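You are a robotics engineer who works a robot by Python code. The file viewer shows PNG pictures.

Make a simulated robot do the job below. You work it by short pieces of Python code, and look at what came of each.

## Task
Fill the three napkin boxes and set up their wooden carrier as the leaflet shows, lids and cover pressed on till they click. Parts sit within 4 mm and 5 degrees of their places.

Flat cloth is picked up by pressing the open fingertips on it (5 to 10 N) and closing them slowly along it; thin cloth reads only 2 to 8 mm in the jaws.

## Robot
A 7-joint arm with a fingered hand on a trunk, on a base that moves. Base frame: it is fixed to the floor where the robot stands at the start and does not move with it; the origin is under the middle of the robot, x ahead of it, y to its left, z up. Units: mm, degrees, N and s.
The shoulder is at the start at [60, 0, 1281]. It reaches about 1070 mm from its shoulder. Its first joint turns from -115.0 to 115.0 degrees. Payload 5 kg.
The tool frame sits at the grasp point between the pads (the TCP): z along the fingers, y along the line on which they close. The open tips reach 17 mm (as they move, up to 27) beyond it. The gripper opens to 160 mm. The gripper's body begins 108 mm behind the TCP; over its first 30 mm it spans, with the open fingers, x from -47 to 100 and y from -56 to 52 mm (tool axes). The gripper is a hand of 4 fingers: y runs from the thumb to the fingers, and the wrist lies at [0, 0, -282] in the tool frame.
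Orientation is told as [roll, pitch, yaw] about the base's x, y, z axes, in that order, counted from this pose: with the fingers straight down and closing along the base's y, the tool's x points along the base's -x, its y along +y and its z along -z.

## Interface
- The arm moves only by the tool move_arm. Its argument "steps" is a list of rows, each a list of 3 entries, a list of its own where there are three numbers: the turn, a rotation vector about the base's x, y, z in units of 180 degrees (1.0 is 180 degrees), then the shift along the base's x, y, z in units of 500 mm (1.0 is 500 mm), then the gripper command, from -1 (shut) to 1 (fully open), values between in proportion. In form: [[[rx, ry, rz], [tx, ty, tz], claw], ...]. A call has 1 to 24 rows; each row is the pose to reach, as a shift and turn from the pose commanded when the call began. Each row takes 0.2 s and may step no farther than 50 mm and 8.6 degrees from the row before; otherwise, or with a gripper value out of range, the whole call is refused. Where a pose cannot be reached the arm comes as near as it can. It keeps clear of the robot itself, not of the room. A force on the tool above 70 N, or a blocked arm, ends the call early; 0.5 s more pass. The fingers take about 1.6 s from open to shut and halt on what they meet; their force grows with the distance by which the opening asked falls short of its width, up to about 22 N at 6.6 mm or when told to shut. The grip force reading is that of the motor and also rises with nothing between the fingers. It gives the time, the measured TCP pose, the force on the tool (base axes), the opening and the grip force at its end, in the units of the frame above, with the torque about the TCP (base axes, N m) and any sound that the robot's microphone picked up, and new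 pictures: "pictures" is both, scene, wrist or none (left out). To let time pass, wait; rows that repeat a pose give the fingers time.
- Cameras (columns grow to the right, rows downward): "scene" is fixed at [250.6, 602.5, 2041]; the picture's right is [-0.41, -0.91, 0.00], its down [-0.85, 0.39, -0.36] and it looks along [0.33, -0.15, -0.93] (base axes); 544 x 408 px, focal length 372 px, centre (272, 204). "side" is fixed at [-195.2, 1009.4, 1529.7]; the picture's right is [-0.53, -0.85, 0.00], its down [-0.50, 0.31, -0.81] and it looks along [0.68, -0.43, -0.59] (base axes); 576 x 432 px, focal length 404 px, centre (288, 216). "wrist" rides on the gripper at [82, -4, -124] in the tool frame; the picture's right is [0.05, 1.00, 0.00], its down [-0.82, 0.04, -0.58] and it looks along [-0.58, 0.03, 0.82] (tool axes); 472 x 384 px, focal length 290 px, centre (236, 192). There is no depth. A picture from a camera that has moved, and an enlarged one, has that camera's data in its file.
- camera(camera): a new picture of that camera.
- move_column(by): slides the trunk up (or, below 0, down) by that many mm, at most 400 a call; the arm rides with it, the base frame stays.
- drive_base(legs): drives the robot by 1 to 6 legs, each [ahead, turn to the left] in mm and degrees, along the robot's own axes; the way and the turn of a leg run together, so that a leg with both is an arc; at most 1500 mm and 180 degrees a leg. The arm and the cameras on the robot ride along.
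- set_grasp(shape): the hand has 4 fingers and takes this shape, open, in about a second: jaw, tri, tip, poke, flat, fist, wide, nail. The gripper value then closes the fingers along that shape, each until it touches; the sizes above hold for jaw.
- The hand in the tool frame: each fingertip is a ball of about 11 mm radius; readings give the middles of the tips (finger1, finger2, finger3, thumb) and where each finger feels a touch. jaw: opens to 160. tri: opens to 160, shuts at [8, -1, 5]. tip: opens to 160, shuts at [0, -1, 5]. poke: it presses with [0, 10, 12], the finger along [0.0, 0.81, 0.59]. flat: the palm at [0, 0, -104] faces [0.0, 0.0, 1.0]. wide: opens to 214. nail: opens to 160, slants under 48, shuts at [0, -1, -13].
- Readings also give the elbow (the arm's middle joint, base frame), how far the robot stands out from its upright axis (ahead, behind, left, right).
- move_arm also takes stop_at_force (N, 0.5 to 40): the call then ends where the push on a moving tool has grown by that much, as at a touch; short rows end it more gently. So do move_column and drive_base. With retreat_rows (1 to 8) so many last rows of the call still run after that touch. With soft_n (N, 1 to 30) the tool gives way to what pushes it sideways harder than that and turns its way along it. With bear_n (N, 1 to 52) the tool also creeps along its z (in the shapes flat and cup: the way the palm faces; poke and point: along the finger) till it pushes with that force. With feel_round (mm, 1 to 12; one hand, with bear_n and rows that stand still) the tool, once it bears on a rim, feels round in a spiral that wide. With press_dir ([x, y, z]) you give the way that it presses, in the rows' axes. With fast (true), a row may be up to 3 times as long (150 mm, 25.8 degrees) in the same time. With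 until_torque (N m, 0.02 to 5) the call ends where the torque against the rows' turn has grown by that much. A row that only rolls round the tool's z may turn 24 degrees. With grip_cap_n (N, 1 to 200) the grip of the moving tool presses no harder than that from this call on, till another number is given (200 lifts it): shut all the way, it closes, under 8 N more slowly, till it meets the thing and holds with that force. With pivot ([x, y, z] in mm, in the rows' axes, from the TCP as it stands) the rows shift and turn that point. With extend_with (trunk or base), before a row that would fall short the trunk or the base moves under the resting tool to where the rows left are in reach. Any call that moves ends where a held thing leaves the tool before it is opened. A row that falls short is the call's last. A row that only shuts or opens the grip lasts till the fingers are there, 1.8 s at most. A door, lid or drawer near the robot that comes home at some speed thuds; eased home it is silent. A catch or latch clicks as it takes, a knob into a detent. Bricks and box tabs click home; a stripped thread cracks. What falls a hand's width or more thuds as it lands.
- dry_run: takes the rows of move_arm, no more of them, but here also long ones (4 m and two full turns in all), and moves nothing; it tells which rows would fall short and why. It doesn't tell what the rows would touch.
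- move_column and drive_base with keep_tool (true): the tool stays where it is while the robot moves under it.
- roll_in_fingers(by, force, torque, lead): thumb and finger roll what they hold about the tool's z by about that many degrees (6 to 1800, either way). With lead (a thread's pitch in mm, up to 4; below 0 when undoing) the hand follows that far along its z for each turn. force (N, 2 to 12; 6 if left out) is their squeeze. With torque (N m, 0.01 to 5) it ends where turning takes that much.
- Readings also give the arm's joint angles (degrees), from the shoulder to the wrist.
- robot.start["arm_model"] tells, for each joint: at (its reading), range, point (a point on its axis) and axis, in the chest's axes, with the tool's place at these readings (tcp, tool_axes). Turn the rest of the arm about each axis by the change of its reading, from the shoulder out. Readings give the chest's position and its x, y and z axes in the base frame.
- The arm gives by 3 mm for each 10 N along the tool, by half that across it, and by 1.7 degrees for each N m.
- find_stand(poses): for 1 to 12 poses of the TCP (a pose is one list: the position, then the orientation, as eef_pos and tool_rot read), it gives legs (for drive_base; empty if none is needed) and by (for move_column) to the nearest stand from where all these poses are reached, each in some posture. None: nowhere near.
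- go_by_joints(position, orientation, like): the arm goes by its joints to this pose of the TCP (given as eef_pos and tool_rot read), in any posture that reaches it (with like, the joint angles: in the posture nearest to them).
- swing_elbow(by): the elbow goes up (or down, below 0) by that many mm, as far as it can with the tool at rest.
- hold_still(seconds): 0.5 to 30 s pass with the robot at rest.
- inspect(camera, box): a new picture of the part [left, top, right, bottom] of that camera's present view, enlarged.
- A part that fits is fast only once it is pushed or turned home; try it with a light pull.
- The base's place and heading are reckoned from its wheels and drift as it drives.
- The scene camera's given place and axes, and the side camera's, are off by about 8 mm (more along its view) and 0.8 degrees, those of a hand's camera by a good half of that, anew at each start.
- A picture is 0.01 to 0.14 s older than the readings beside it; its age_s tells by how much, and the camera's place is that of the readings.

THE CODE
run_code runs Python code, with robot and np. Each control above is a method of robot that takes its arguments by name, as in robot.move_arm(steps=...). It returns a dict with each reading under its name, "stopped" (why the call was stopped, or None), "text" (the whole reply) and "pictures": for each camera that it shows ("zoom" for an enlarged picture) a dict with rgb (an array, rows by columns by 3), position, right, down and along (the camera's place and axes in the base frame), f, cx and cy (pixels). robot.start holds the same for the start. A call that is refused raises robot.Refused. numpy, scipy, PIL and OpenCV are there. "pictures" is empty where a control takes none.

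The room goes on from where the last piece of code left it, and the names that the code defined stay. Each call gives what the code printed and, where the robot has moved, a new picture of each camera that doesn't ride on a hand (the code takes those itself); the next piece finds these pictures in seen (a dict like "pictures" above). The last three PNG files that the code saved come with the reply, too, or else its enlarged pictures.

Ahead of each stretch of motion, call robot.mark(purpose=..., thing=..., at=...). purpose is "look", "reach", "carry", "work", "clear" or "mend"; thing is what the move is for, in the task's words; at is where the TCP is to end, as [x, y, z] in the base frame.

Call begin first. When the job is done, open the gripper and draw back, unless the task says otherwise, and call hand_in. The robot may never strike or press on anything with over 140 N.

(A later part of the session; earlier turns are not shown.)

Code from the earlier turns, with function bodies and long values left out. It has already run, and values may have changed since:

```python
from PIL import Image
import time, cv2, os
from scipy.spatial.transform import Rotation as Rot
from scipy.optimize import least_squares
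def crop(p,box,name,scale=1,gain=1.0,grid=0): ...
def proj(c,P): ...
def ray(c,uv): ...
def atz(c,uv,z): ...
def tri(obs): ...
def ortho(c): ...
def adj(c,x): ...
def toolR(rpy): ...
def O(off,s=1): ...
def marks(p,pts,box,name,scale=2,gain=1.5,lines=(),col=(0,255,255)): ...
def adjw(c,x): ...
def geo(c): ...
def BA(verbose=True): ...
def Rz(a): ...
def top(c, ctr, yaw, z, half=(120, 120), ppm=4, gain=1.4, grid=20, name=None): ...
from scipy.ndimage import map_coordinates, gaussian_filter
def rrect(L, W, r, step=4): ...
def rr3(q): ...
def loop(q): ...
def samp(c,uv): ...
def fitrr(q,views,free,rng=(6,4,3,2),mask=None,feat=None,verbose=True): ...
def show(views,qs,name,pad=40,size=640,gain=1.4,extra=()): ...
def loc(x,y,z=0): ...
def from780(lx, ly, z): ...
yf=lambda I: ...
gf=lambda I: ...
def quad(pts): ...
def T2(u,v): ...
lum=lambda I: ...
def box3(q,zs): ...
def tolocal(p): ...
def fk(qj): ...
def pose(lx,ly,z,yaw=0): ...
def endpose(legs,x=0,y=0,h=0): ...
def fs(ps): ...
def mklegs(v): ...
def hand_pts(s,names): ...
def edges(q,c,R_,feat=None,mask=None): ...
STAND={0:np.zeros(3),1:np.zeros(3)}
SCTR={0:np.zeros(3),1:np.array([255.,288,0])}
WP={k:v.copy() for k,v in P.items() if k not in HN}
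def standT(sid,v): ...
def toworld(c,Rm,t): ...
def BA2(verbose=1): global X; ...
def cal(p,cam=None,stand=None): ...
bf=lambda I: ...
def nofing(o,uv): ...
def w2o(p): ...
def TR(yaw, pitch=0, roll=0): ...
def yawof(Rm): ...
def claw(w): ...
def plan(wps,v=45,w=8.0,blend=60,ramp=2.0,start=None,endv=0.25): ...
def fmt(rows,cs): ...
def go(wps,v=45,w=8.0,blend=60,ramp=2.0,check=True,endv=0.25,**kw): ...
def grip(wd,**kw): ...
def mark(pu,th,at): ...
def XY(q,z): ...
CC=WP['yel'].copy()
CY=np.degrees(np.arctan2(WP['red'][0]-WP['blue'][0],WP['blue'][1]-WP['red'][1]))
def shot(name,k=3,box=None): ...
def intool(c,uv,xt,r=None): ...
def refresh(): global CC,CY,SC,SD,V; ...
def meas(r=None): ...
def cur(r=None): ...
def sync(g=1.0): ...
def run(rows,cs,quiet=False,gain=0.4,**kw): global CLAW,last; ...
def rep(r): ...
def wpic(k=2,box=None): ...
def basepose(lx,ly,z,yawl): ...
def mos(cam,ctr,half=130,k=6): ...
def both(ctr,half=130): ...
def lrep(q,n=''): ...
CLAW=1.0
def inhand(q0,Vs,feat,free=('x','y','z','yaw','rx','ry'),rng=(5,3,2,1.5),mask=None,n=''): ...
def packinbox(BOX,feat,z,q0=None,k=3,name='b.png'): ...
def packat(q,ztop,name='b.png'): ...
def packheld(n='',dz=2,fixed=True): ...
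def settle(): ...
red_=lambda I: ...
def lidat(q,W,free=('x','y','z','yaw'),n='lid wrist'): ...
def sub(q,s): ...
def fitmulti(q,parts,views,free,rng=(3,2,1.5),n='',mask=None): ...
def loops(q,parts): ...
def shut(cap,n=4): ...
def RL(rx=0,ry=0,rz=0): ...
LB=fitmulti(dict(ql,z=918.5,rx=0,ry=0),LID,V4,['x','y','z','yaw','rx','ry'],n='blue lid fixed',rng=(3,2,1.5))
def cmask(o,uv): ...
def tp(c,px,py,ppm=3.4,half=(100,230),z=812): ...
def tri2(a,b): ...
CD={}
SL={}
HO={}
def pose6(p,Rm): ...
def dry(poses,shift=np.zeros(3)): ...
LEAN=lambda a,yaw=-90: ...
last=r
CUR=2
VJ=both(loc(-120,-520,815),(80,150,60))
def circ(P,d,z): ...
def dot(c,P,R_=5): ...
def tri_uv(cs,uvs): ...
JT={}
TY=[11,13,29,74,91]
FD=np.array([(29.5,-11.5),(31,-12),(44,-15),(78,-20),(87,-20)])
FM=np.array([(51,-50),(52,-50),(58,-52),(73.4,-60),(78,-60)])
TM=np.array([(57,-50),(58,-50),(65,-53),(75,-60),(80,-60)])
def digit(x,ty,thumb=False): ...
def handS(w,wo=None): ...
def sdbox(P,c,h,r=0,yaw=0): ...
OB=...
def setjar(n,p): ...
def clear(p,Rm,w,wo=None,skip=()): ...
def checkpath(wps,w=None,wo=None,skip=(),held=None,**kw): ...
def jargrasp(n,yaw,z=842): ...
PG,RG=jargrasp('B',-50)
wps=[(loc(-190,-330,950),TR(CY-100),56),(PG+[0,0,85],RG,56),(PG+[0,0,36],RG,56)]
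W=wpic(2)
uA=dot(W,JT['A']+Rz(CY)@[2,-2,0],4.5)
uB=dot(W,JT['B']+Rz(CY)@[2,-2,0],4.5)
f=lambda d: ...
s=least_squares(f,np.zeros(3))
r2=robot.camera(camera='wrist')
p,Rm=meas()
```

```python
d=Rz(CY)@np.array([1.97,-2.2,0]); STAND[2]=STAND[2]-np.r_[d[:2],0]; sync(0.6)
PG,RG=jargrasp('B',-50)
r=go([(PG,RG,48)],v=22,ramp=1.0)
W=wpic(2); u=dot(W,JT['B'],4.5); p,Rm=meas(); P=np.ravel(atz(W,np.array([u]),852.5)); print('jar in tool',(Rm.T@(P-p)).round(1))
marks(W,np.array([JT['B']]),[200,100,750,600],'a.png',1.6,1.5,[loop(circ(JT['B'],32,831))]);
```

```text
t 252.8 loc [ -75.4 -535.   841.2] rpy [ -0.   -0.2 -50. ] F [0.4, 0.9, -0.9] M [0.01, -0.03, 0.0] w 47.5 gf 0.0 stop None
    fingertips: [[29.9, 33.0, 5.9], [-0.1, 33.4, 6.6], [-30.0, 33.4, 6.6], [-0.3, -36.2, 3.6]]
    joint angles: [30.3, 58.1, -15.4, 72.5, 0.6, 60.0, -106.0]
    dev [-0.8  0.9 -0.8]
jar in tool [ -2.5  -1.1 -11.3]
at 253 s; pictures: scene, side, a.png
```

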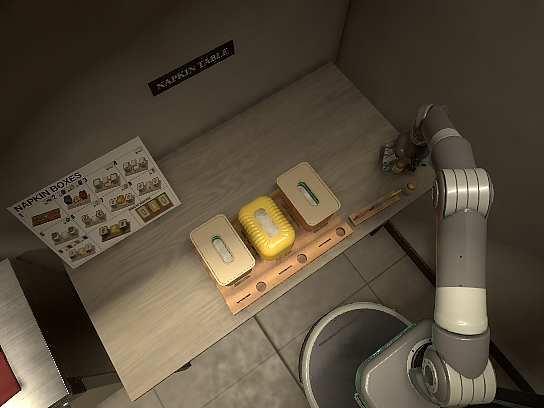

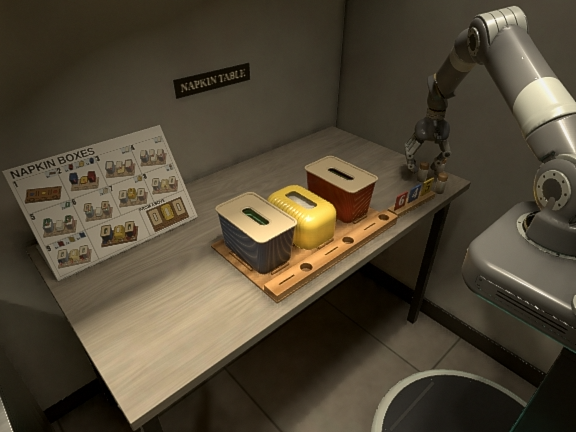

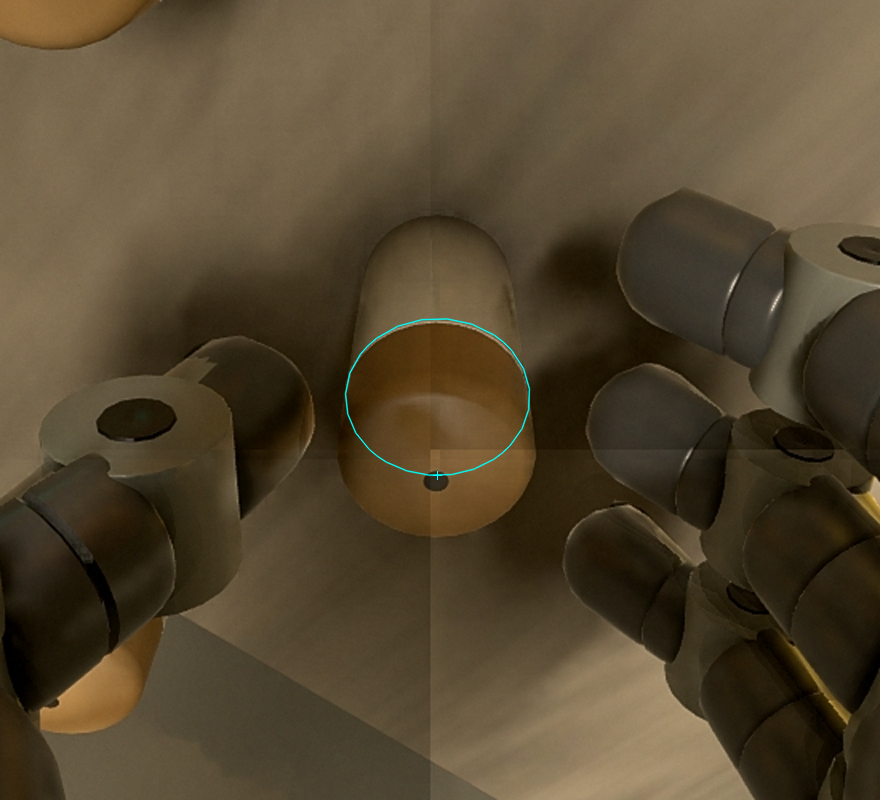

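```python
def shutat(dw,cap,n=3):
    Rs,_=standT(CUR,STAND[CUR]); rows=np.zeros((n,6)); rows[:,:3]=Rs.T@dw
    r=run(rows,[-1]*n,grip_cap_n=cap)
    if r['gripper_force']<0.7*min(cap,20): r=run(np.zeros((2,6)),[-1]*2)
    return r
r=shutat(Rm@np.array([-1.5,0,0]),9)
W=wpic(2); u=dot(W,JT['B'],4.5); p,Rm=meas(); P=np.ravel(atz(W,np.array([u]),852.5)); print('jar in tool',(Rm.T@(P-p)).round(1), tolocal(P).round(1))
marks(W,np.array([JT['B']]),[0,0,944,768],'a.png',1.3,1.5,[loop(circ(JT['B'],32,831))]);
Vs=mos('side',p+[0,0,20],(70,70,80)); uv=proj(Vs,np.array([p+[0,0,10]]))[0]; bb=[int(uv[0]-150),int(uv[1]-170),int(uv[0]+150),int(uv[1]+130)]
marks(Vs,np.array([JT['B']]),bb,'b.png',3.5,2.0,[loop(circ(JT['B'],32,831)),loop(circ(JT['B'],32,780))]);
```

```text
t 253.9 loc [ -74.4 -536.5  842.1] rpy [ -0.   -0.3 -49.9] F [-0.3, -0.8, 0.5] M [-0.02, -0.01, 0.01] w 28.5 gf 0.0 stop None
    mean force: [-0.11, -0.04, 0.05]
    fingertips: [[29.9, 23.4, 5.8], [0.0, 23.2, 7.7], [-29.9, 22.2, 6.2], [0.1, -28.1, 3.9]]
    touch: [-, [-1.3, 14.4, 7.0], -, [0.8, -16.8, 5.9]]
    joint angles: [30.4, 58.2, -15.4, 72.3, 0.6, 60.2, -106.0]
    dev [-0.7  0.4  0.3]
t 254.8 loc [ -74.4 -536.5  841.8] rpy [  0.   -0.2 -49.9] F [-0.2, -0.6, 0.5] M [0.05, 0.0, -0.02] w 24.5 gf 0.1 stop None
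    mean force: [0.01, -0.3, 0.05]
    fingertips: [[29.4, 12.6, 6.7], [0.0, 25.0, 6.3], [-30.1, 11.0, 6.1], [-0.3, -30.0, 3.9]]
    joint angles: [30.4, 58.2, -15.4, 72.3, 0.6, 60.2, -106.0]
    dev [-0.5  0.3 -0.1]
jar in tool [  0.8  -0.1 -10.7] [ -75.1 -535.9  852.5]
at 255 s; pictures: scene, side, a.png, b.png
```

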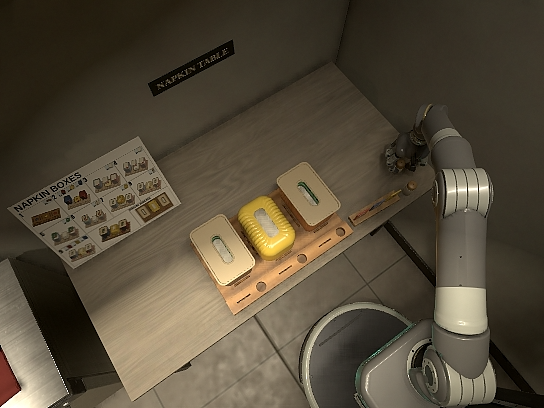

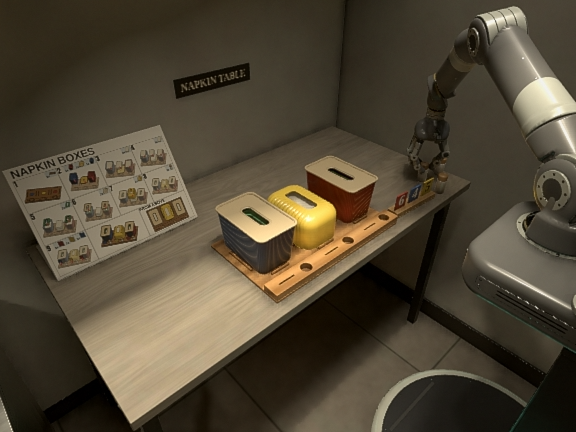

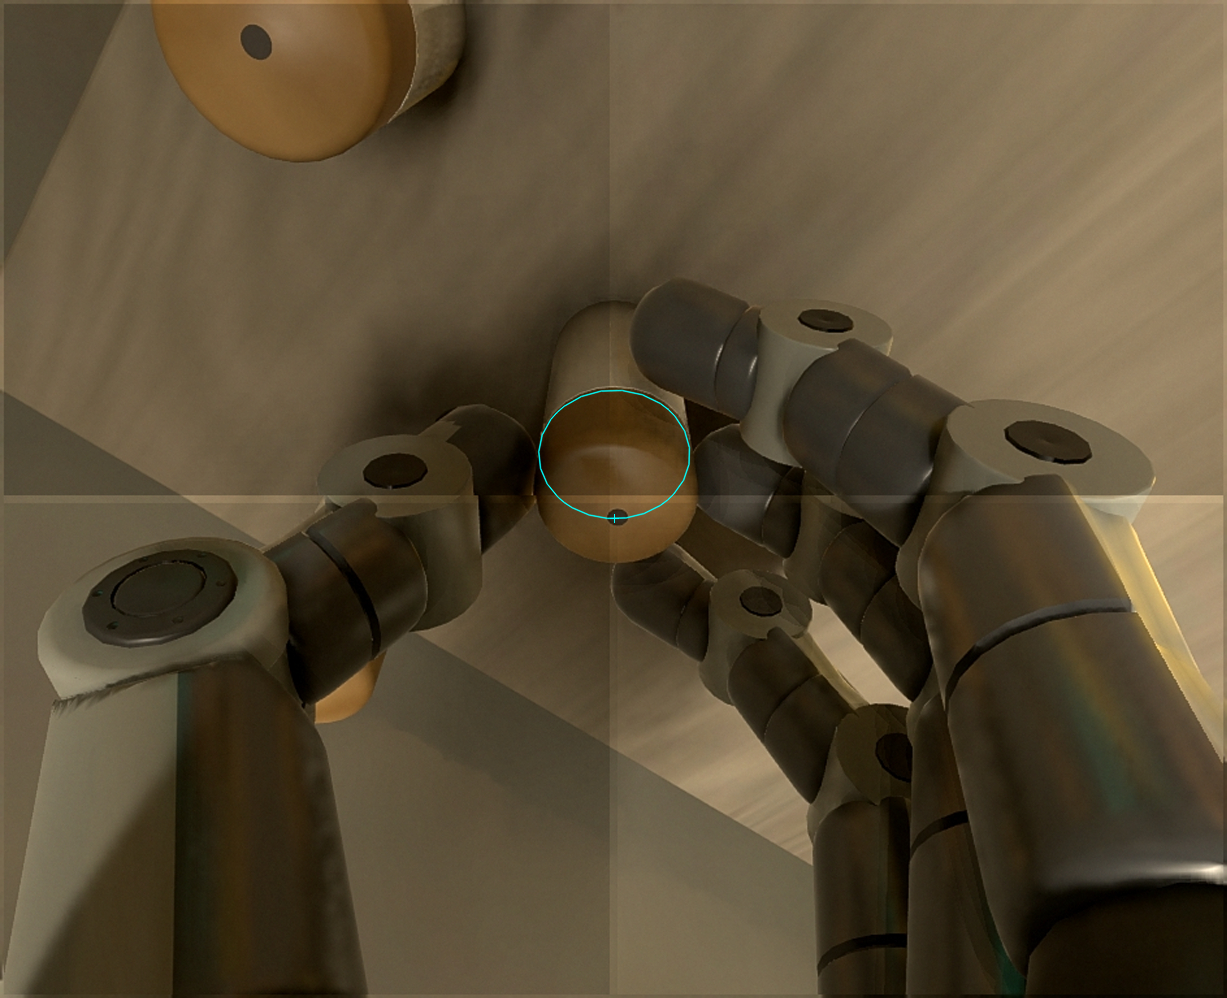

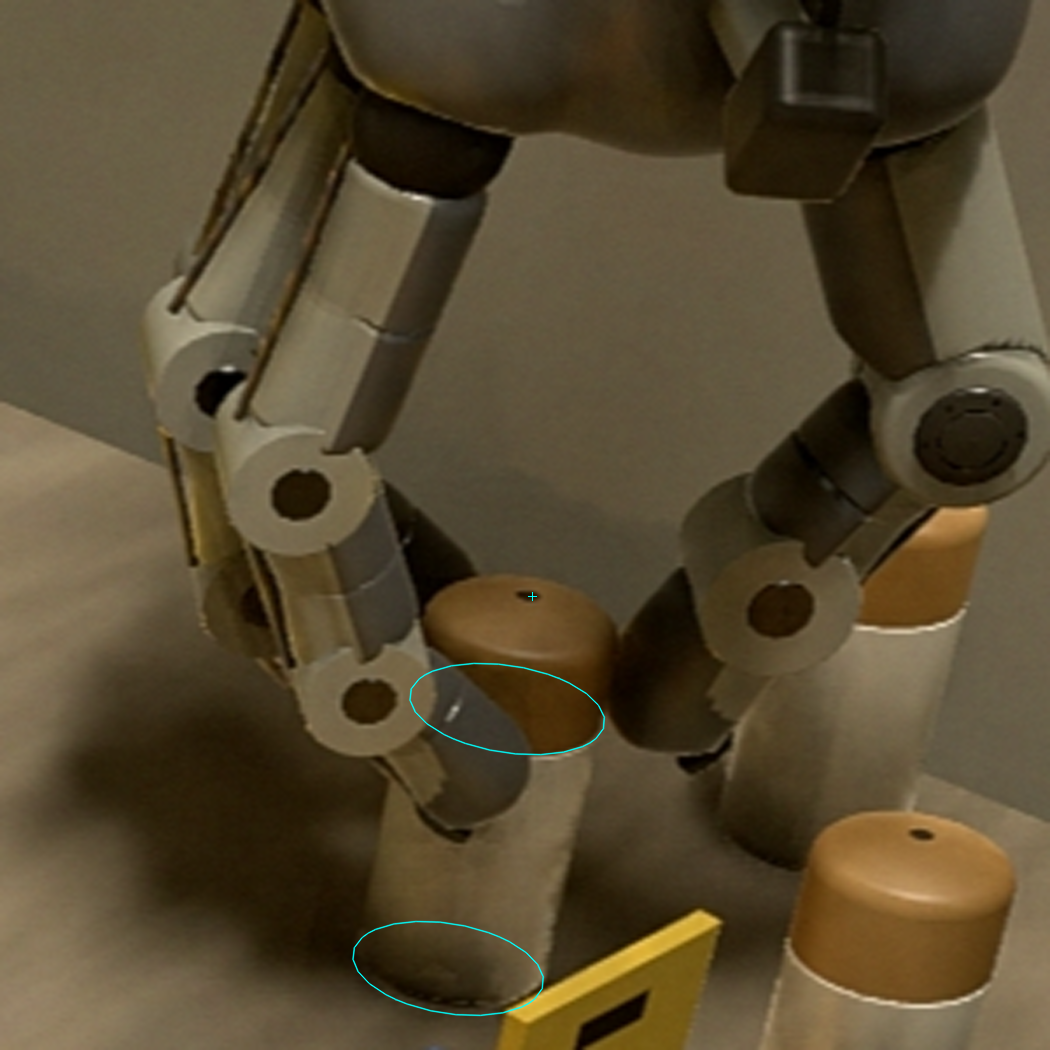

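```python
r=run(np.zeros((1,6)),[-1])
for n,u,x in [('f1 dist',(826,321),41),('f1 dist edge',(892,335),41),('f1 mid',(1048,442),41),('f1 mid edge',(1154,470),41),('th dist',(395,471),12),('th dist edge',(317,485),12),('th mid',(160,590),14),('th mid edge',(38,640),13)]:
    print('wrist',n,intool(W,np.array([u])/1.3,x,last).round(1))
for n,u,x in [('f1 mid',(301,494),41),('f1 mid edge',(228,480),41),('f1 dist',(369,701),41),('f1 dist edge',(300,692),41),('th mid',(971,435),14),('th dist',(780,609),12)]:
    print(n,intool(Vs,np.array([[bb[0]+u[0]/3.5,bb[1]+u[1]/3.5]]),x,last).round(1))
```

```text
t 256.0 loc [ -74.4 -536.5  841.9] rpy [  0.   -0.2 -49.9] F [0.1, -0.8, 0.9] M [0.01, 0.03, -0.01] w 19.1 gf 8.7 stop None
    mean force: [-0.08, -0.09, 0.37]
    fingertips: [[30.1, 6.4, 5.7], [-0.5, 23.7, 7.7], [-30.1, 6.3, 4.7], [-0.1, -26.4, 2.8]]
    touch: [-, [-1.7, 16.7, 6.5], -, [1.0, -15.0, 4.6]]
    joint angles: [30.4, 58.2, -15.4, 72.3, 0.6, 60.2, -106.0]
    dev [-0.5  0.3  0. ]
wrist f1 dist [41.  31.2 -9.8]
wrist f1 dist edge [ 41.   40.5 -14.3]
wrist f1 mid [ 41.  50. -46.]
wrist f1 mid edge [ 41.   59.9 -51.4]
wrist th dist [ 12.  -39.4 -15. ]
wrist th dist edge [ 12.  -51.1 -20.3]
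wrist th mid [ 14.  -62.3 -49.4]
wrist th mid edge [ 13.  -73.3 -58.3]
f1 mid [ 41.   48.7 -47.1]
f1 mid edge [ 41.   60.6 -48.8]
f1 dist [ 41.   31.  -10.2]
f1 dist edge [ 41.   42.3 -11.1]
th mid [ 14.  -60.5 -52. ]
th dist [ 12.  -38.  -17.1]
at 256 s; pictures: scene, side
```

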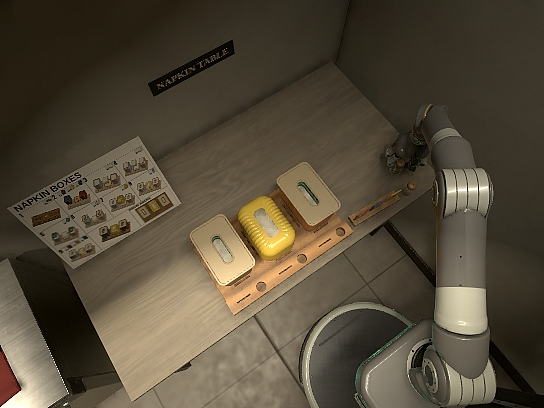

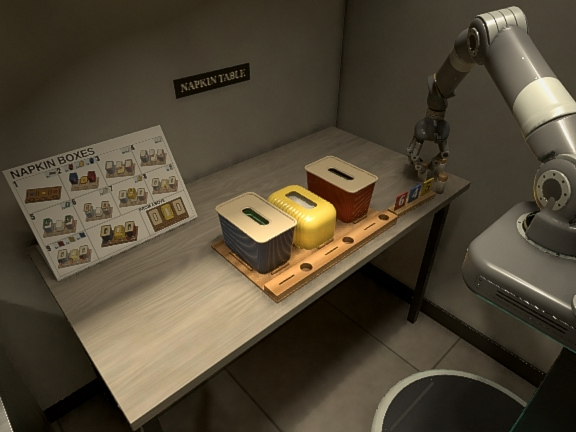

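```python
FD=np.array([(30,-10),(31.5,-10.5),(42,-15),(78,-20),(87,-20)]); FM=np.array([(49,-46.5),(50,-47),(57,-51),(73.4,-60),(78,-60)]); TM=np.array([(53,-46),(54,-46.5),(61.5,-51),(75,-60),(80,-60)])
JBOX=[177,96,295,240]
def jref(n):
    Wj=wpic(4,JBOX); p,Rm=meas(); Vs=mos('side',p,(40,40,70))
    uw=dot(Wj,JT[n],4.5)
    return Wj,Vs,uw
Wj0,Vs,uw0=jref('B'); p,Rm=meas()
us=dot(Vs,JT['B'],3); P=tri_uv([Wj0,Vs],[uw0,us]); print(tolocal(P).round(1),tolocal(np.ravel(atz(Vs,np.array([us]),852.5))).round(1),tolocal(np.ravel(atz(Wj0,np.array([uw0]),852.5))).round(1))
JTt=Rm.T@(P-p); JBt=Rm.T@(P-[0,0,72.8]-p); print(JTt.round(1),JBt.round(1))
def jarS(JTt,JBt): return np.array([np.r_[JTt+(JBt-JTt)*t,16] for t in np.linspace(0.25,0.85,5)])
def jarplace(h,yaw,dz):
    Rt=TR(CY+yaw); ax=Rt@(JTt-JBt); ax/=np.linalg.norm(ax)
    Rt=Rot.from_rotvec(np.cross(ax,[0,0,1])).as_matrix()@Rt
    return XY(HO[h],812.1+dz)-Rt@JBt,Rt
PH,RH=jarplace('h1',15,7)
p0,R_=cur()
wps=[(p0+[0,0,60],None,None),(loc(-130,-470,950),TR(CY-42),None),(loc(-185,-250,945),TR(CY-15),None),(loc(-175,60,935),TR(CY+12),None),(PH+[0,0,35],RH,None),(PH,RH,None)]
kw=dict(v=46,blend=[30,60,80,40,20,10])
checkpath(wps,w=26,wo=-8,skip=['jarB'],held=jarS(JTt,JBt),**kw)
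```

```text
[ -73.7 -534.3  853.3] [ -73.2 -535.6  852.5] [ -73.1 -534.7  852.5]
[  1.2   1.9 -11.4] [ 1.4  1.9 61.4]
19 [(37.3, 'jarC', 59.3, 'jarC'), (55.2, 'jarA', 55.1, 'jarA'), (61.8, 'jarA', 36.8, 'jarA'), (70.8, 'cardyellow', 32.2, 'cardyellow'), (77.0, 'cardyellow', 29.3, 'cardyellow'), (76.7, 'cardblue', 27.5, 'cardblue'), (75.6, 'cardred', 29.3, 'cardblue'), (61.4, 'redlid', 34.0, 'cardred'), (42.3, 'redlid', 45.3, 'cardred'), (39.3, 'redlid', 65.4, 'rail'), (38.4, 'redlid', 63.9, 'rail'), (38.3, 'redlid', 62.3, 'rail'), (60.2, 'redlid', 60.7, 'rail'), (58.2, 'cover', 59.1, 'rail'), (57.1, 'cover', 57.5, 'rail'), (33.8, 'bluelid', 51.8, 'rail'), (9.6, 'bluelid', 37.3, 'bluelid'), (9.0, 'bluebox', 13.5, 'rail'), (9.0, 'bluebox', 2.0, 'rail')]
at 256 s; pictures: 1682_zoom.png, 1683_zoom.png, 1685_zoom.png
```

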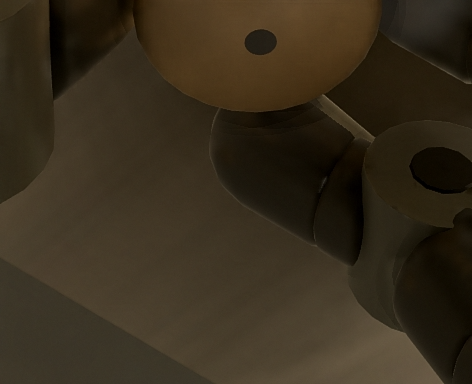

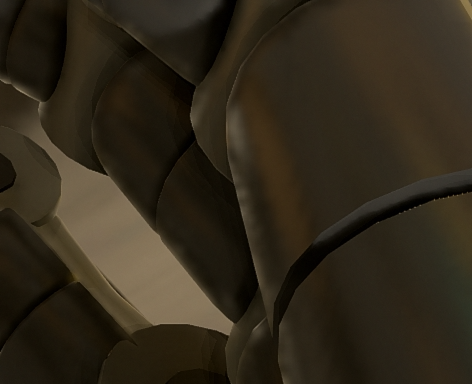

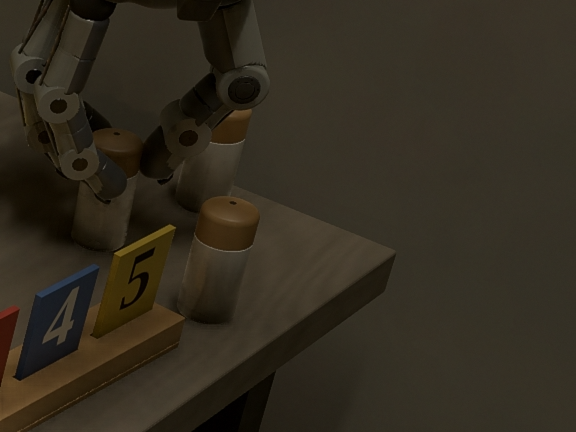

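```python
def jloops(T,B,d=32):
    ax=(T-B)/np.linalg.norm(T-B); e1=np.cross(ax,[0,1,0]); e1/=np.linalg.norm(e1); e2=np.cross(ax,e1); t=np.linspace(0,2*np.pi,73)
    C=np.outer(np.cos(t),e1)+np.outer(np.sin(t),e2)
    return [B+ax*1.0+C*(d/2-0.3),B+ax*51.3+C*d/2]
def jshow(views,T,B,name,extra=(),size=760,pad=1.25):
    ims=[]
    for c in views:
        L=jloops(T,B)+list(extra); uv=proj(c,np.vstack(L+[T[None]])); m=(uv.min(0)+uv.max(0))/2; h=(uv.max(0)-uv.min(0)).max()/2*pad
        a=marks(c,np.array([T]),[m[0]-h,m[1]-h,m[0]+h,m[1]+h],None,size/(2*h),c.get('gain',1.9),L); ims.append(cv2.resize(a,(size,size)))
    Image.fromarray(np.hstack(ims)).save(name)
jshow([Wj0,Vs],P,P-[0,0,72.8],'a.png')
```

```text
at 256 s; pictures: a.png
```

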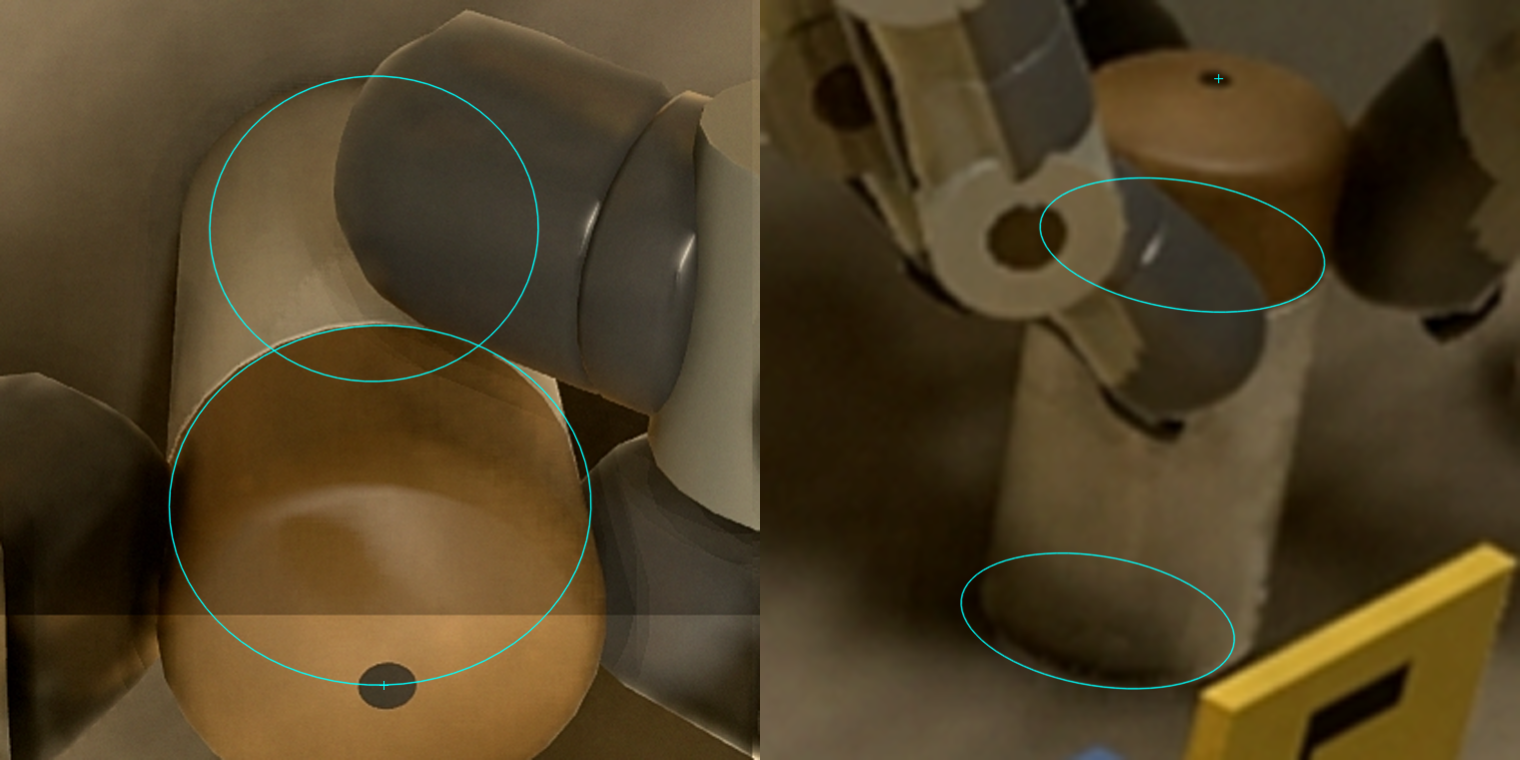

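```python
JBt=Rm.T@(loc(-75.4,-536.6,780.5)-p); JTt=Rm.T@(loc(-73.3,-534.8,853.2)-p); print(JTt.round(1),JBt.round(1))
PH,RH=jarplace('h1',17,9)
wps=[(p0+[0,0,60],None,None),(loc(-130,-470,950),TR(CY-42),None),(loc(-185,-250,945),TR(CY-12),None),(loc(-178,60,935),TR(CY+16),None),(PH+[0,0,35],RH,None),(PH,RH,None)]
checkpath(wps,w=26,wo=-8,skip=['jarB'],held=jarS(JTt,JBt),**kw)
mark('carry','toothpick jar',PH-[0,0,29])
r=go(wps,**kw)
p,Rm=meas(); Wj=wpic(4,[150,60,320,240]); Vs=mos('side',p-[0,0,30],(40,40,70)); Vc=mos('scene',p-[0,0,30],(40,40,70)); Vs['gain']=Vc['gain']=1.2; Wj['gain']=1.3
jshow([Wj,Vs],p+Rm@JTt,p+Rm@JBt,'a.png',[loop(HO['h1'])]); jshow([Vc],p+Rm@JTt,p+Rm@JBt,'b.png',[loop(HO['h1'])])
```

```text
[  0.5   1.9 -11.3] [ 0.8 -0.8 61.4]
19 [(37.3, 'jarC', 57.1, 'jarC'), (55.2, 'jarA', 54.2, 'jarA'), (61.8, 'jarA', 35.5, 'jarA'), (70.8, 'cardyellow', 31.9, 'cardyellow'), (77.0, 'cardyellow', 29.1, 'cardyellow'), (76.6, 'cardblue', 27.5, 'cardblue'), (75.6, 'cardred', 29.2, 'cardblue'), (60.5, 'redlid', 34.1, 'cardred'), (42.7, 'redlid', 44.3, 'cardred'), (39.8, 'redlid', 65.4, 'rail'), (39.4, 'redlid', 64.0, 'rail'), (40.4, 'redlid', 62.4, 'rail'), (63.4, 'redlid', 60.8, 'rail'), (60.4, 'cover', 59.2, 'rail'), (60.0, 'cover', 57.6, 'rail'), (36.5, 'bluelid', 52.2, 'rail'), (11.3, 'bluelid', 37.6, 'bluelid'), (10.4, 'bluebox', 15.5, 'rail'), (10.4, 'bluebox', 4.0, 'rail')]
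t 260.3 loc [-149.1  122.7  881.3] rpy [ 2.1  0.  16.8] F [0.1, 0.2, -0.3] M [0.02, 0.02, 0.0] w 17.6 gf 9.2 stop None
    fingertips: [[30.4, 4.0, 4.1], [-0.2, 23.3, 5.6], [-30.0, 4.0, 5.2], [-0.1, -26.0, 3.8]]
    touch: [-, [-1.3, 15.2, 7.8], -, [1.7, -16.2, 3.9]]
    joint angles: [-20.9, 32.9, 6.3, 113.6, -12.4, 38.7, -89.2]
    dev [-0.   0.9 -1.2]
at 260 s; pictures: scene, side, a.png, b.png
```

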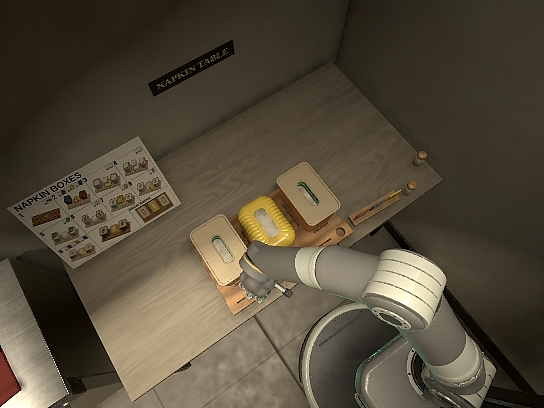

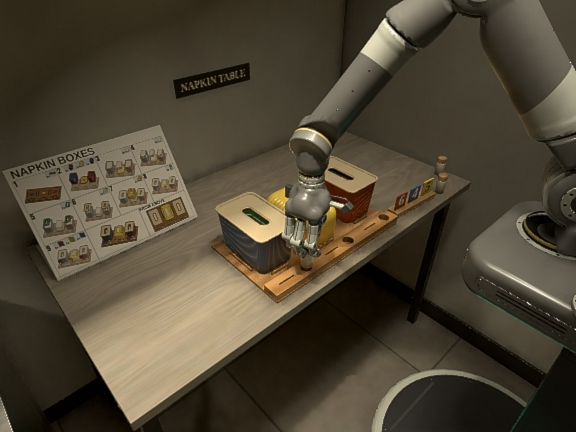

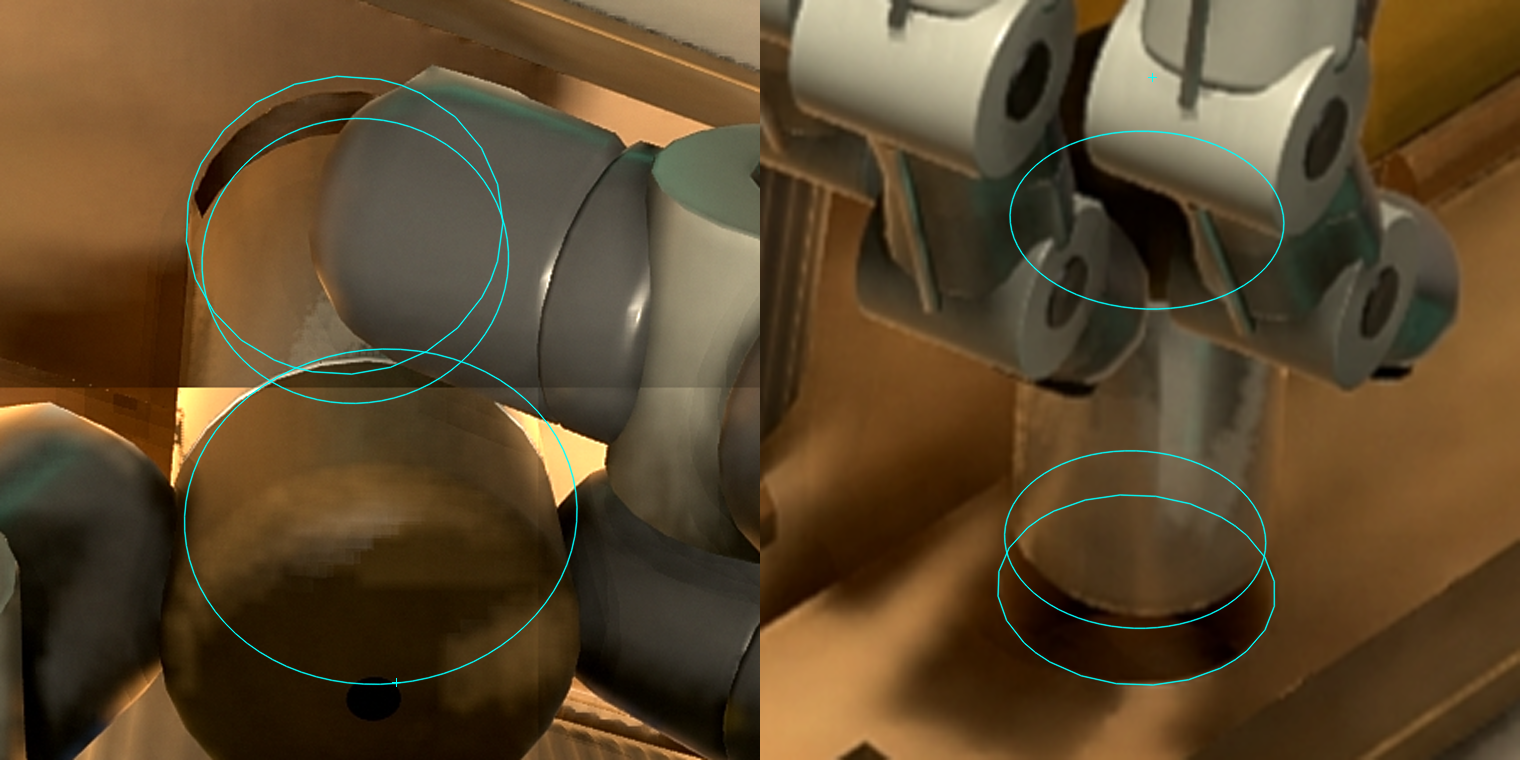

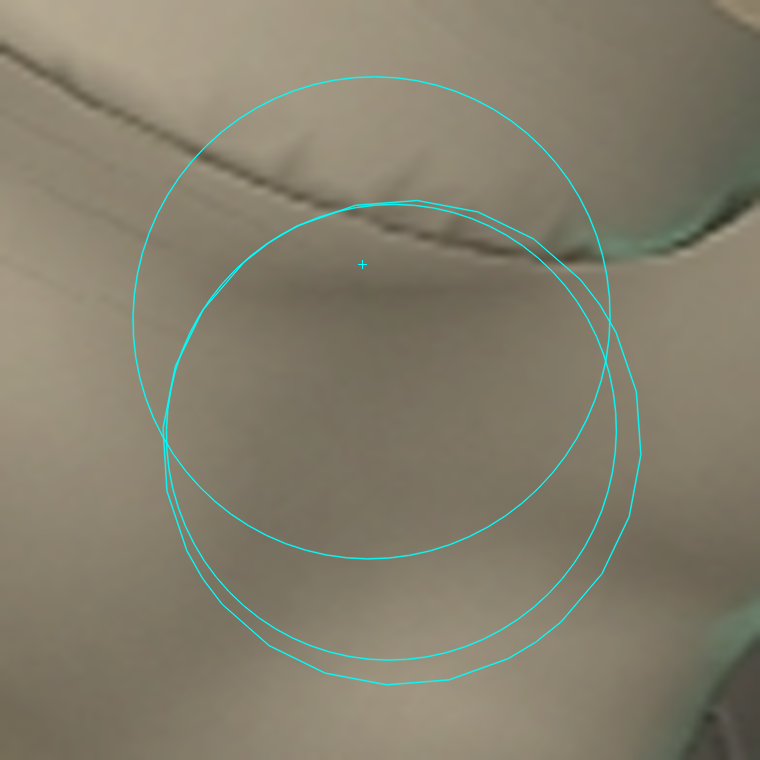

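```python
W=wpic(3)
Ls=[loop(HO['h1']),loop(SL['blue']),loop(SL['yellow']),np.array([loc(-175,y,812.1) for y in (-100,245)]),np.array([loc(-125,y,812.1) for y in (-100,245)]),loop(LB)]
marks(W,[],[0,0,1416,1152],'a.png',1.1,1.3,Ls)
marks(Vs,[],[int(v) for v in np.r_[proj(Vs,np.array([XY(HO['h1'],822)]))[0]-65,proj(Vs,np.array([XY(HO['h1'],822)]))[0]+65]],'b.png',8,1.6,[]);
```

```text
at 260 s; pictures: a.png, b.png
```

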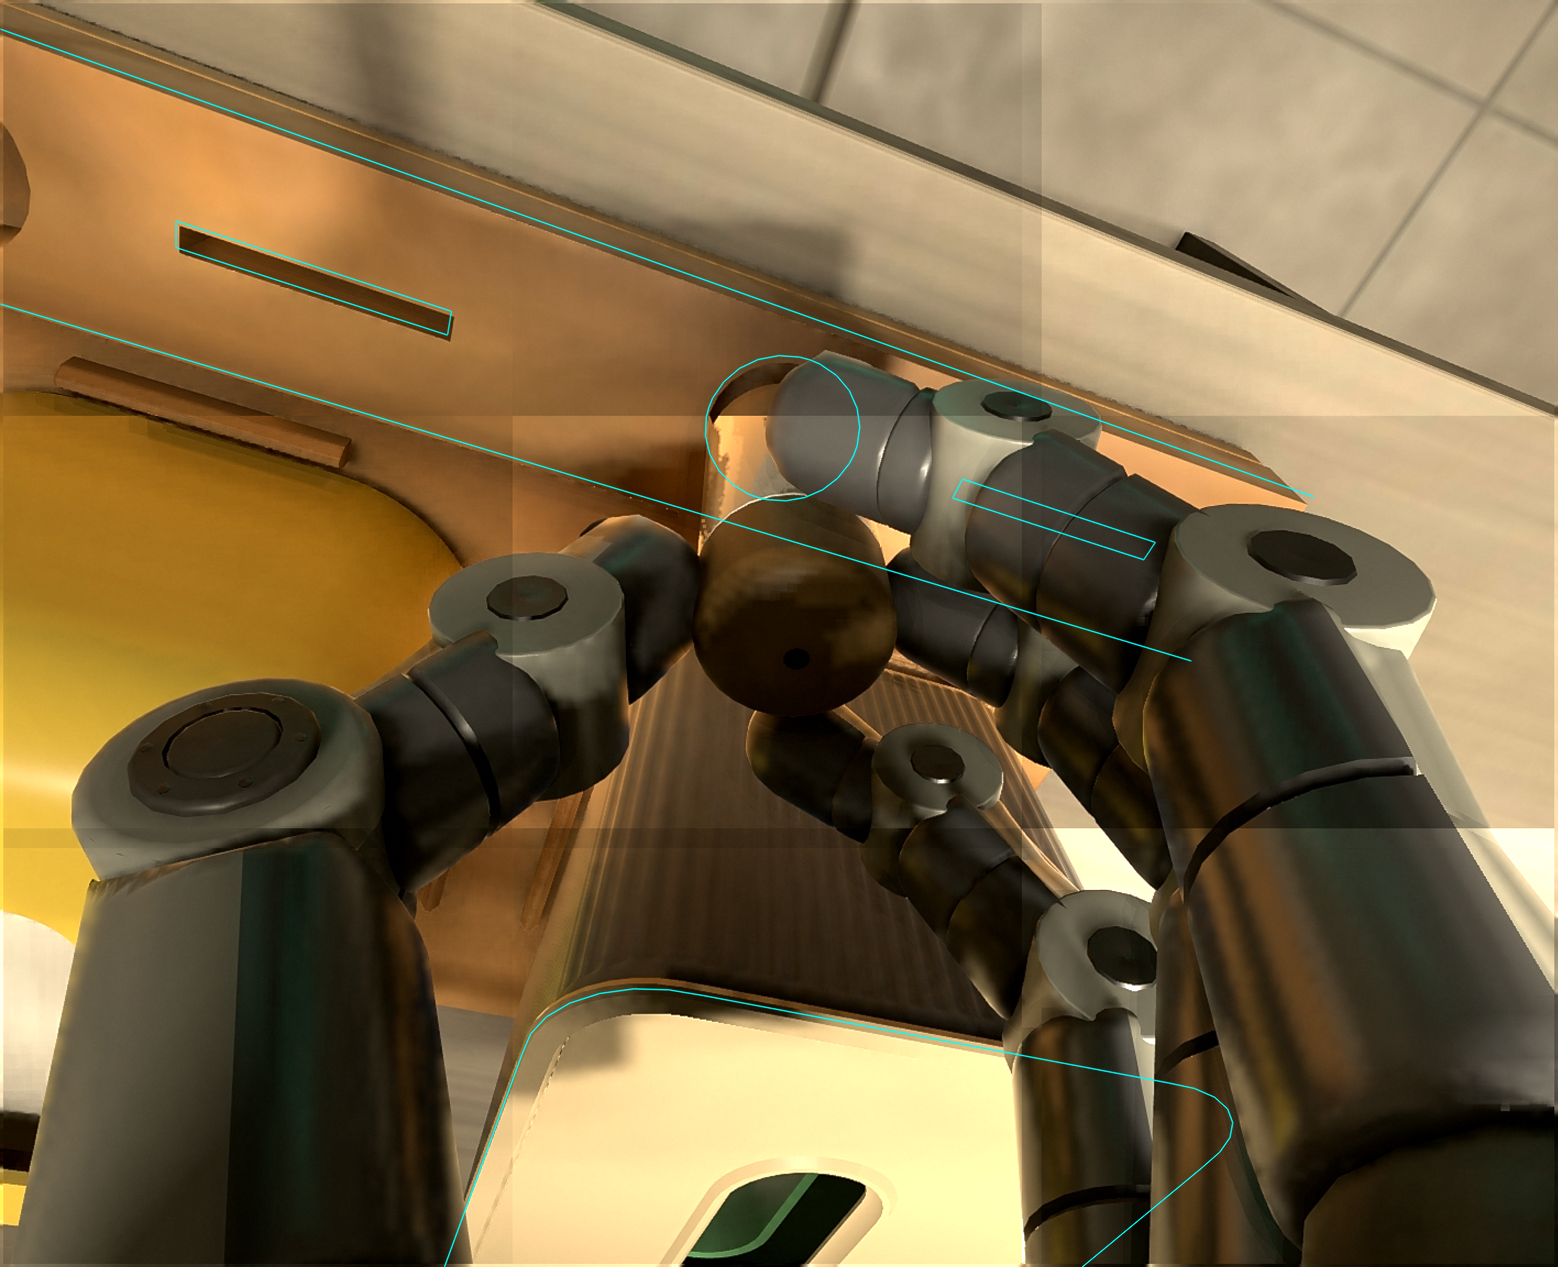

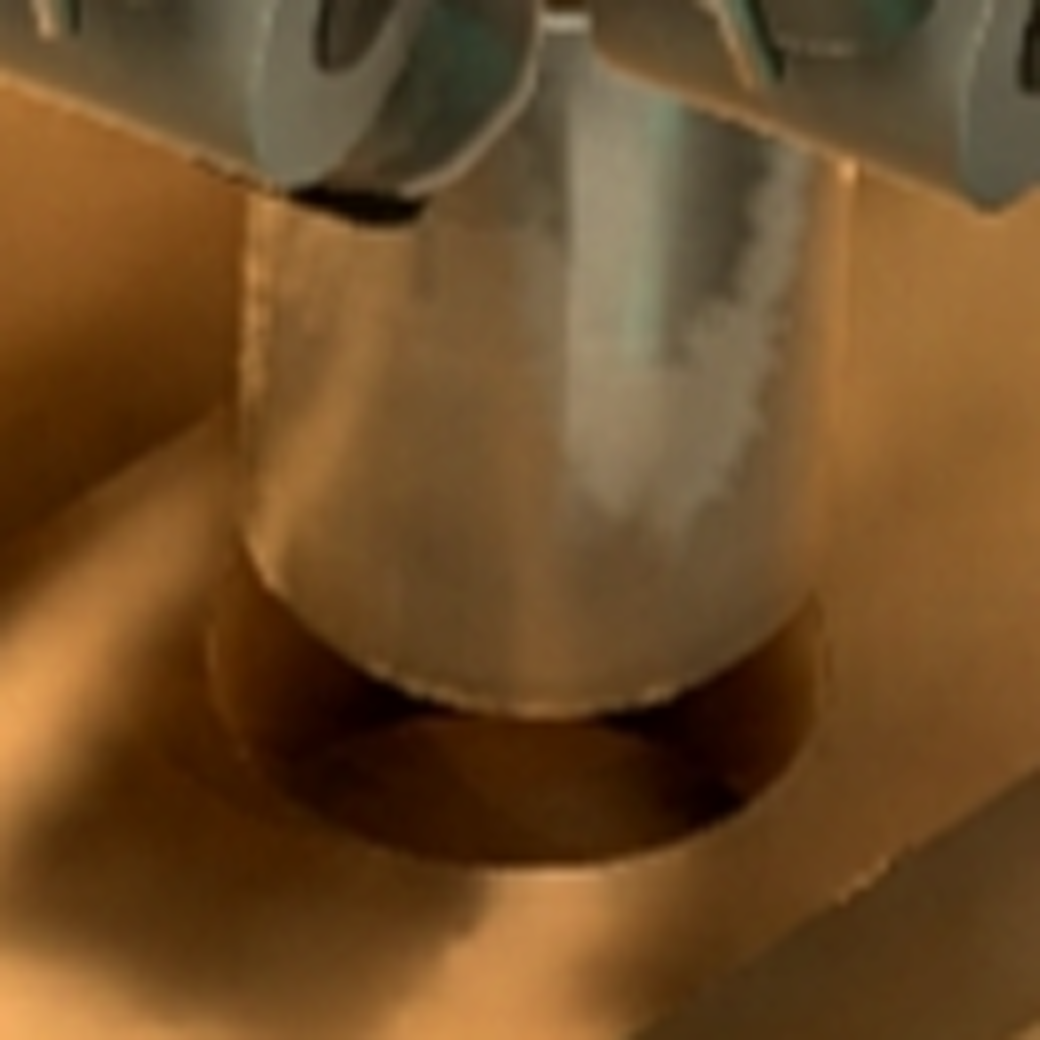

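```python
def down(dxy,zs,F,**kw):
    Rs,_=standT(CUR,STAND[CUR]); rows=np.zeros((len(zs),6)); rows[:,:3]=Rs.T@Rz(CY)@np.array([dxy[0],dxy[1],0]); rows[:,2]=-np.array(zs)
    return run(rows,[CLAW]*len(zs),stop_at_force=F,**kw)
r=down((0.5,0.2),[5,10,15,20,25,29,32],3.5)
p,Rm=meas(); print('jar bottom',tolocal(p+Rm@JBt).round(1))
Vs=mos('side',p-[0,0,30],(40,40,70)); u=proj(Vs,np.array([XY(HO['h1'],830)]))[0]
marks(Vs,[],[int(v) for v in np.r_[u-110,u+110]],'b.png',4,1.6,[]);
```

```text
t 262.5 loc [-147.1  123.3  853. ] rpy [ 2.1 -0.1 16.8] F [-0.4, -0.4, 1.6] M [-0.03, 0.01, -0.04] w 17.6 gf 8.9 stop stopped in row 7: the force on the tool changed by as much as was asked; the commanded pose now lies on the row's line, as far along as the tool got
    fingertips: [[30.4, 4.0, 4.1], [-0.2, 23.3, 5.6], [-30.0, 4.0, 5.2], [-0.1, -26.0, 3.8]]
    touch: [-, [-0.1, 14.4, 7.2], -, [0.8, -15.7, 4.1]]
    joint angles: [-21.0, 36.5, 6.1, 113.2, -12.0, 34.8, -87.7]
    dev [1.4 1.1 0. ]
jar bottom [-148.2  124.5  791.6]
at 262 s; pictures: scene, side, b.png
```

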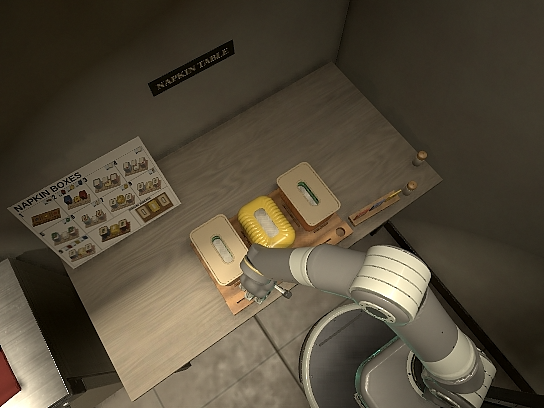

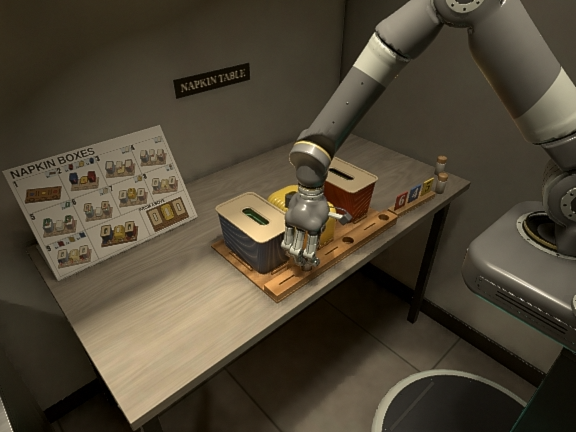

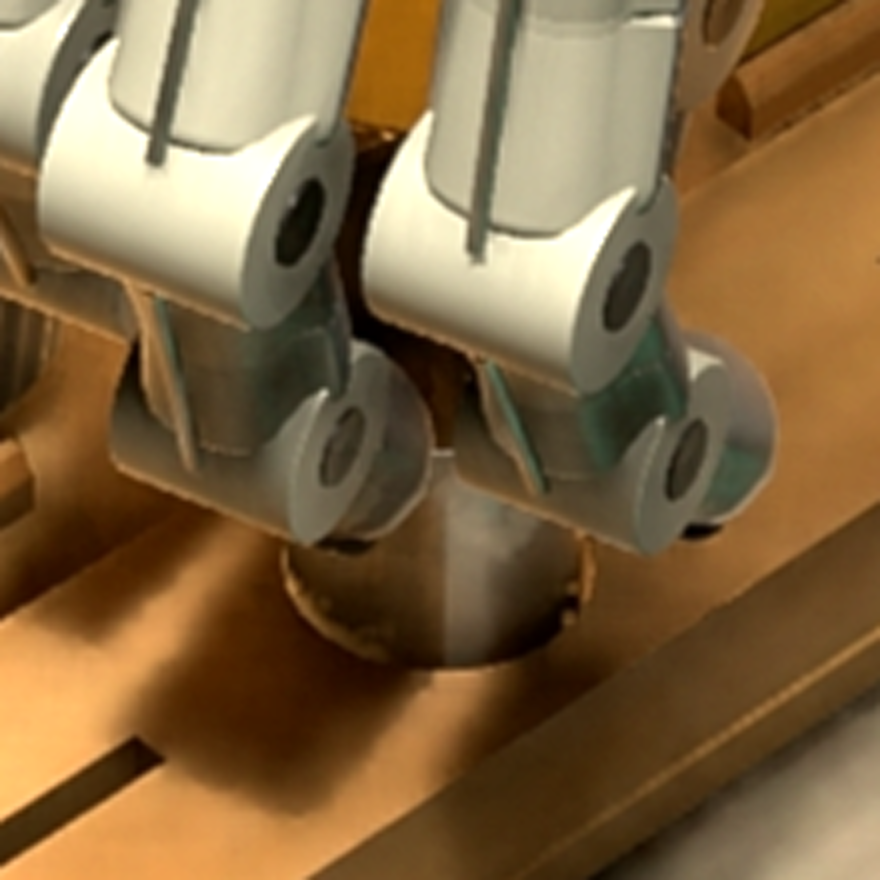

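```python
def fixstand(about,dth,dl=(0,0)):
    Rm,t=standT(CUR,STAND[CUR]); D=Rz(dth); R2=D@Rm; t2=D@(t-about)+about+Rz(CY)@np.array([dl[0],dl[1],0])
    th=STAND[CUR][2]+dth; v=t2-(SCTR[CUR]-Rz(th)@SCTR[CUR]); STAND[CUR]=np.array([v[0],v[1],th])
mark('clear','toothpick jar',cur()[0]+[0,0,45])
r=grip(50)
fixstand(JT['B']*[1,1,0],0.11)
setjar('B',(-150,123.1,864.7))
PG,RG=jargrasp('A',-95)
p0,R_=cur()
wps=[(p0+[0,0,42],None,50),(loc(-185,40,935),TR(CY+5),54),(loc(-185,-300,935),TR(CY-65),54),(PG+[0,0,75],RG,54),(PG+[0,0,34],RG,54)]
kw=dict(v=46,blend=[18,60,80,40,10])
checkpath(wps,**kw)
mark('reach','toothpick jar',PG)
r=go(wps,**kw)
W=wpic(2); u=dot(W,JT['A'],5); P=np.ravel(atz(W,np.array([u]),852.5)); print('A seen off by',(Rz(-CY)@(P-JT['A'])).round(2))
marks(W,np.array([JT[n] for n in 'AC']),[0,0,944,768],'a.png',1.1,1.5,[loop(circ(JT[n],32,831)) for n in 'AC']+[loop(q) for q in CD.values()])
V=both(XY(HO['h1'],830),(40,40,50)); T=tri_uv(V,[dot(c,XY(HO['h1'],864.7),4) for c in V]); print('jar 1 top',tolocal(T).round(1))
for c in V: c['gain']=1.2
jshow(V,XY(HO['h1'],864.7),XY(HO['h1'],791.9),'b.png',[loop(HO['h1'])],size=500)
```

```text
t 264.0 loc [-147.1  123.4  852.7] rpy [ 2.1 -0.1 16.8] F [-0.3, 0.1, -0.8] M [-0.01, 0.0, 0.01] w 50.2 gf 0.1 stop None
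    mean force: [-0.03, -0.07, 0.23]
    fingertips: [[30.5, 35.2, 6.0], [0.2, 35.8, 7.2], [-29.7, 34.7, 5.9], [0.2, -37.9, 3.6]]
    joint angles: [-21.0, 36.6, 6.1, 113.2, -12.0, 34.8, -87.7]
    dev [ 1.1  1.  -0.3]
19 [(8.3, 'jarB'), (22.1, 'bluelid'), (32.6, 'bluelid'), (54.2, 'bluelid'), (59.0, 'cover'), (55.6, 'cover'), (51.7, 'redlid'), (27.6, 'redlid'), (24.3, 'redlid'), (23.2, 'redlid'), (29.9, 'redlid'), (50.4, 'redlid'), (60.7, 'cardred'), (57.7, 'cardred'), (54.3, 'cardblue'), (53.2, 'cardyellow'), (48.2, 'jarA'), (27.4, 'jarA'), (19.1, 'jarA')]
t 268.3 loc [-160.7 -512.6  875.4] rpy [  0.    0.1 -94.9] F [0.0, 0.0, 0.1] M [0.03, 0.02, 0.02] w 53.5 gf 0.1 stop None
    fingertips: [[29.5, 37.2, 5.6], [0.0, 36.7, 7.0], [-30.8, 36.5, 6.5], [-0.3, -39.4, 3.8]]
    joint angles: [26.9, 46.4, -22.7, 92.6, 8.8, 53.4, -69.1]
    dev [ 0.4 -0.2 -0.6]
A seen off by [ 0.12 -0.49  0.04]
jar 1 top [-149.2  122.9  864.2]
at 268 s; pictures: scene, side, a.png, b.png
```

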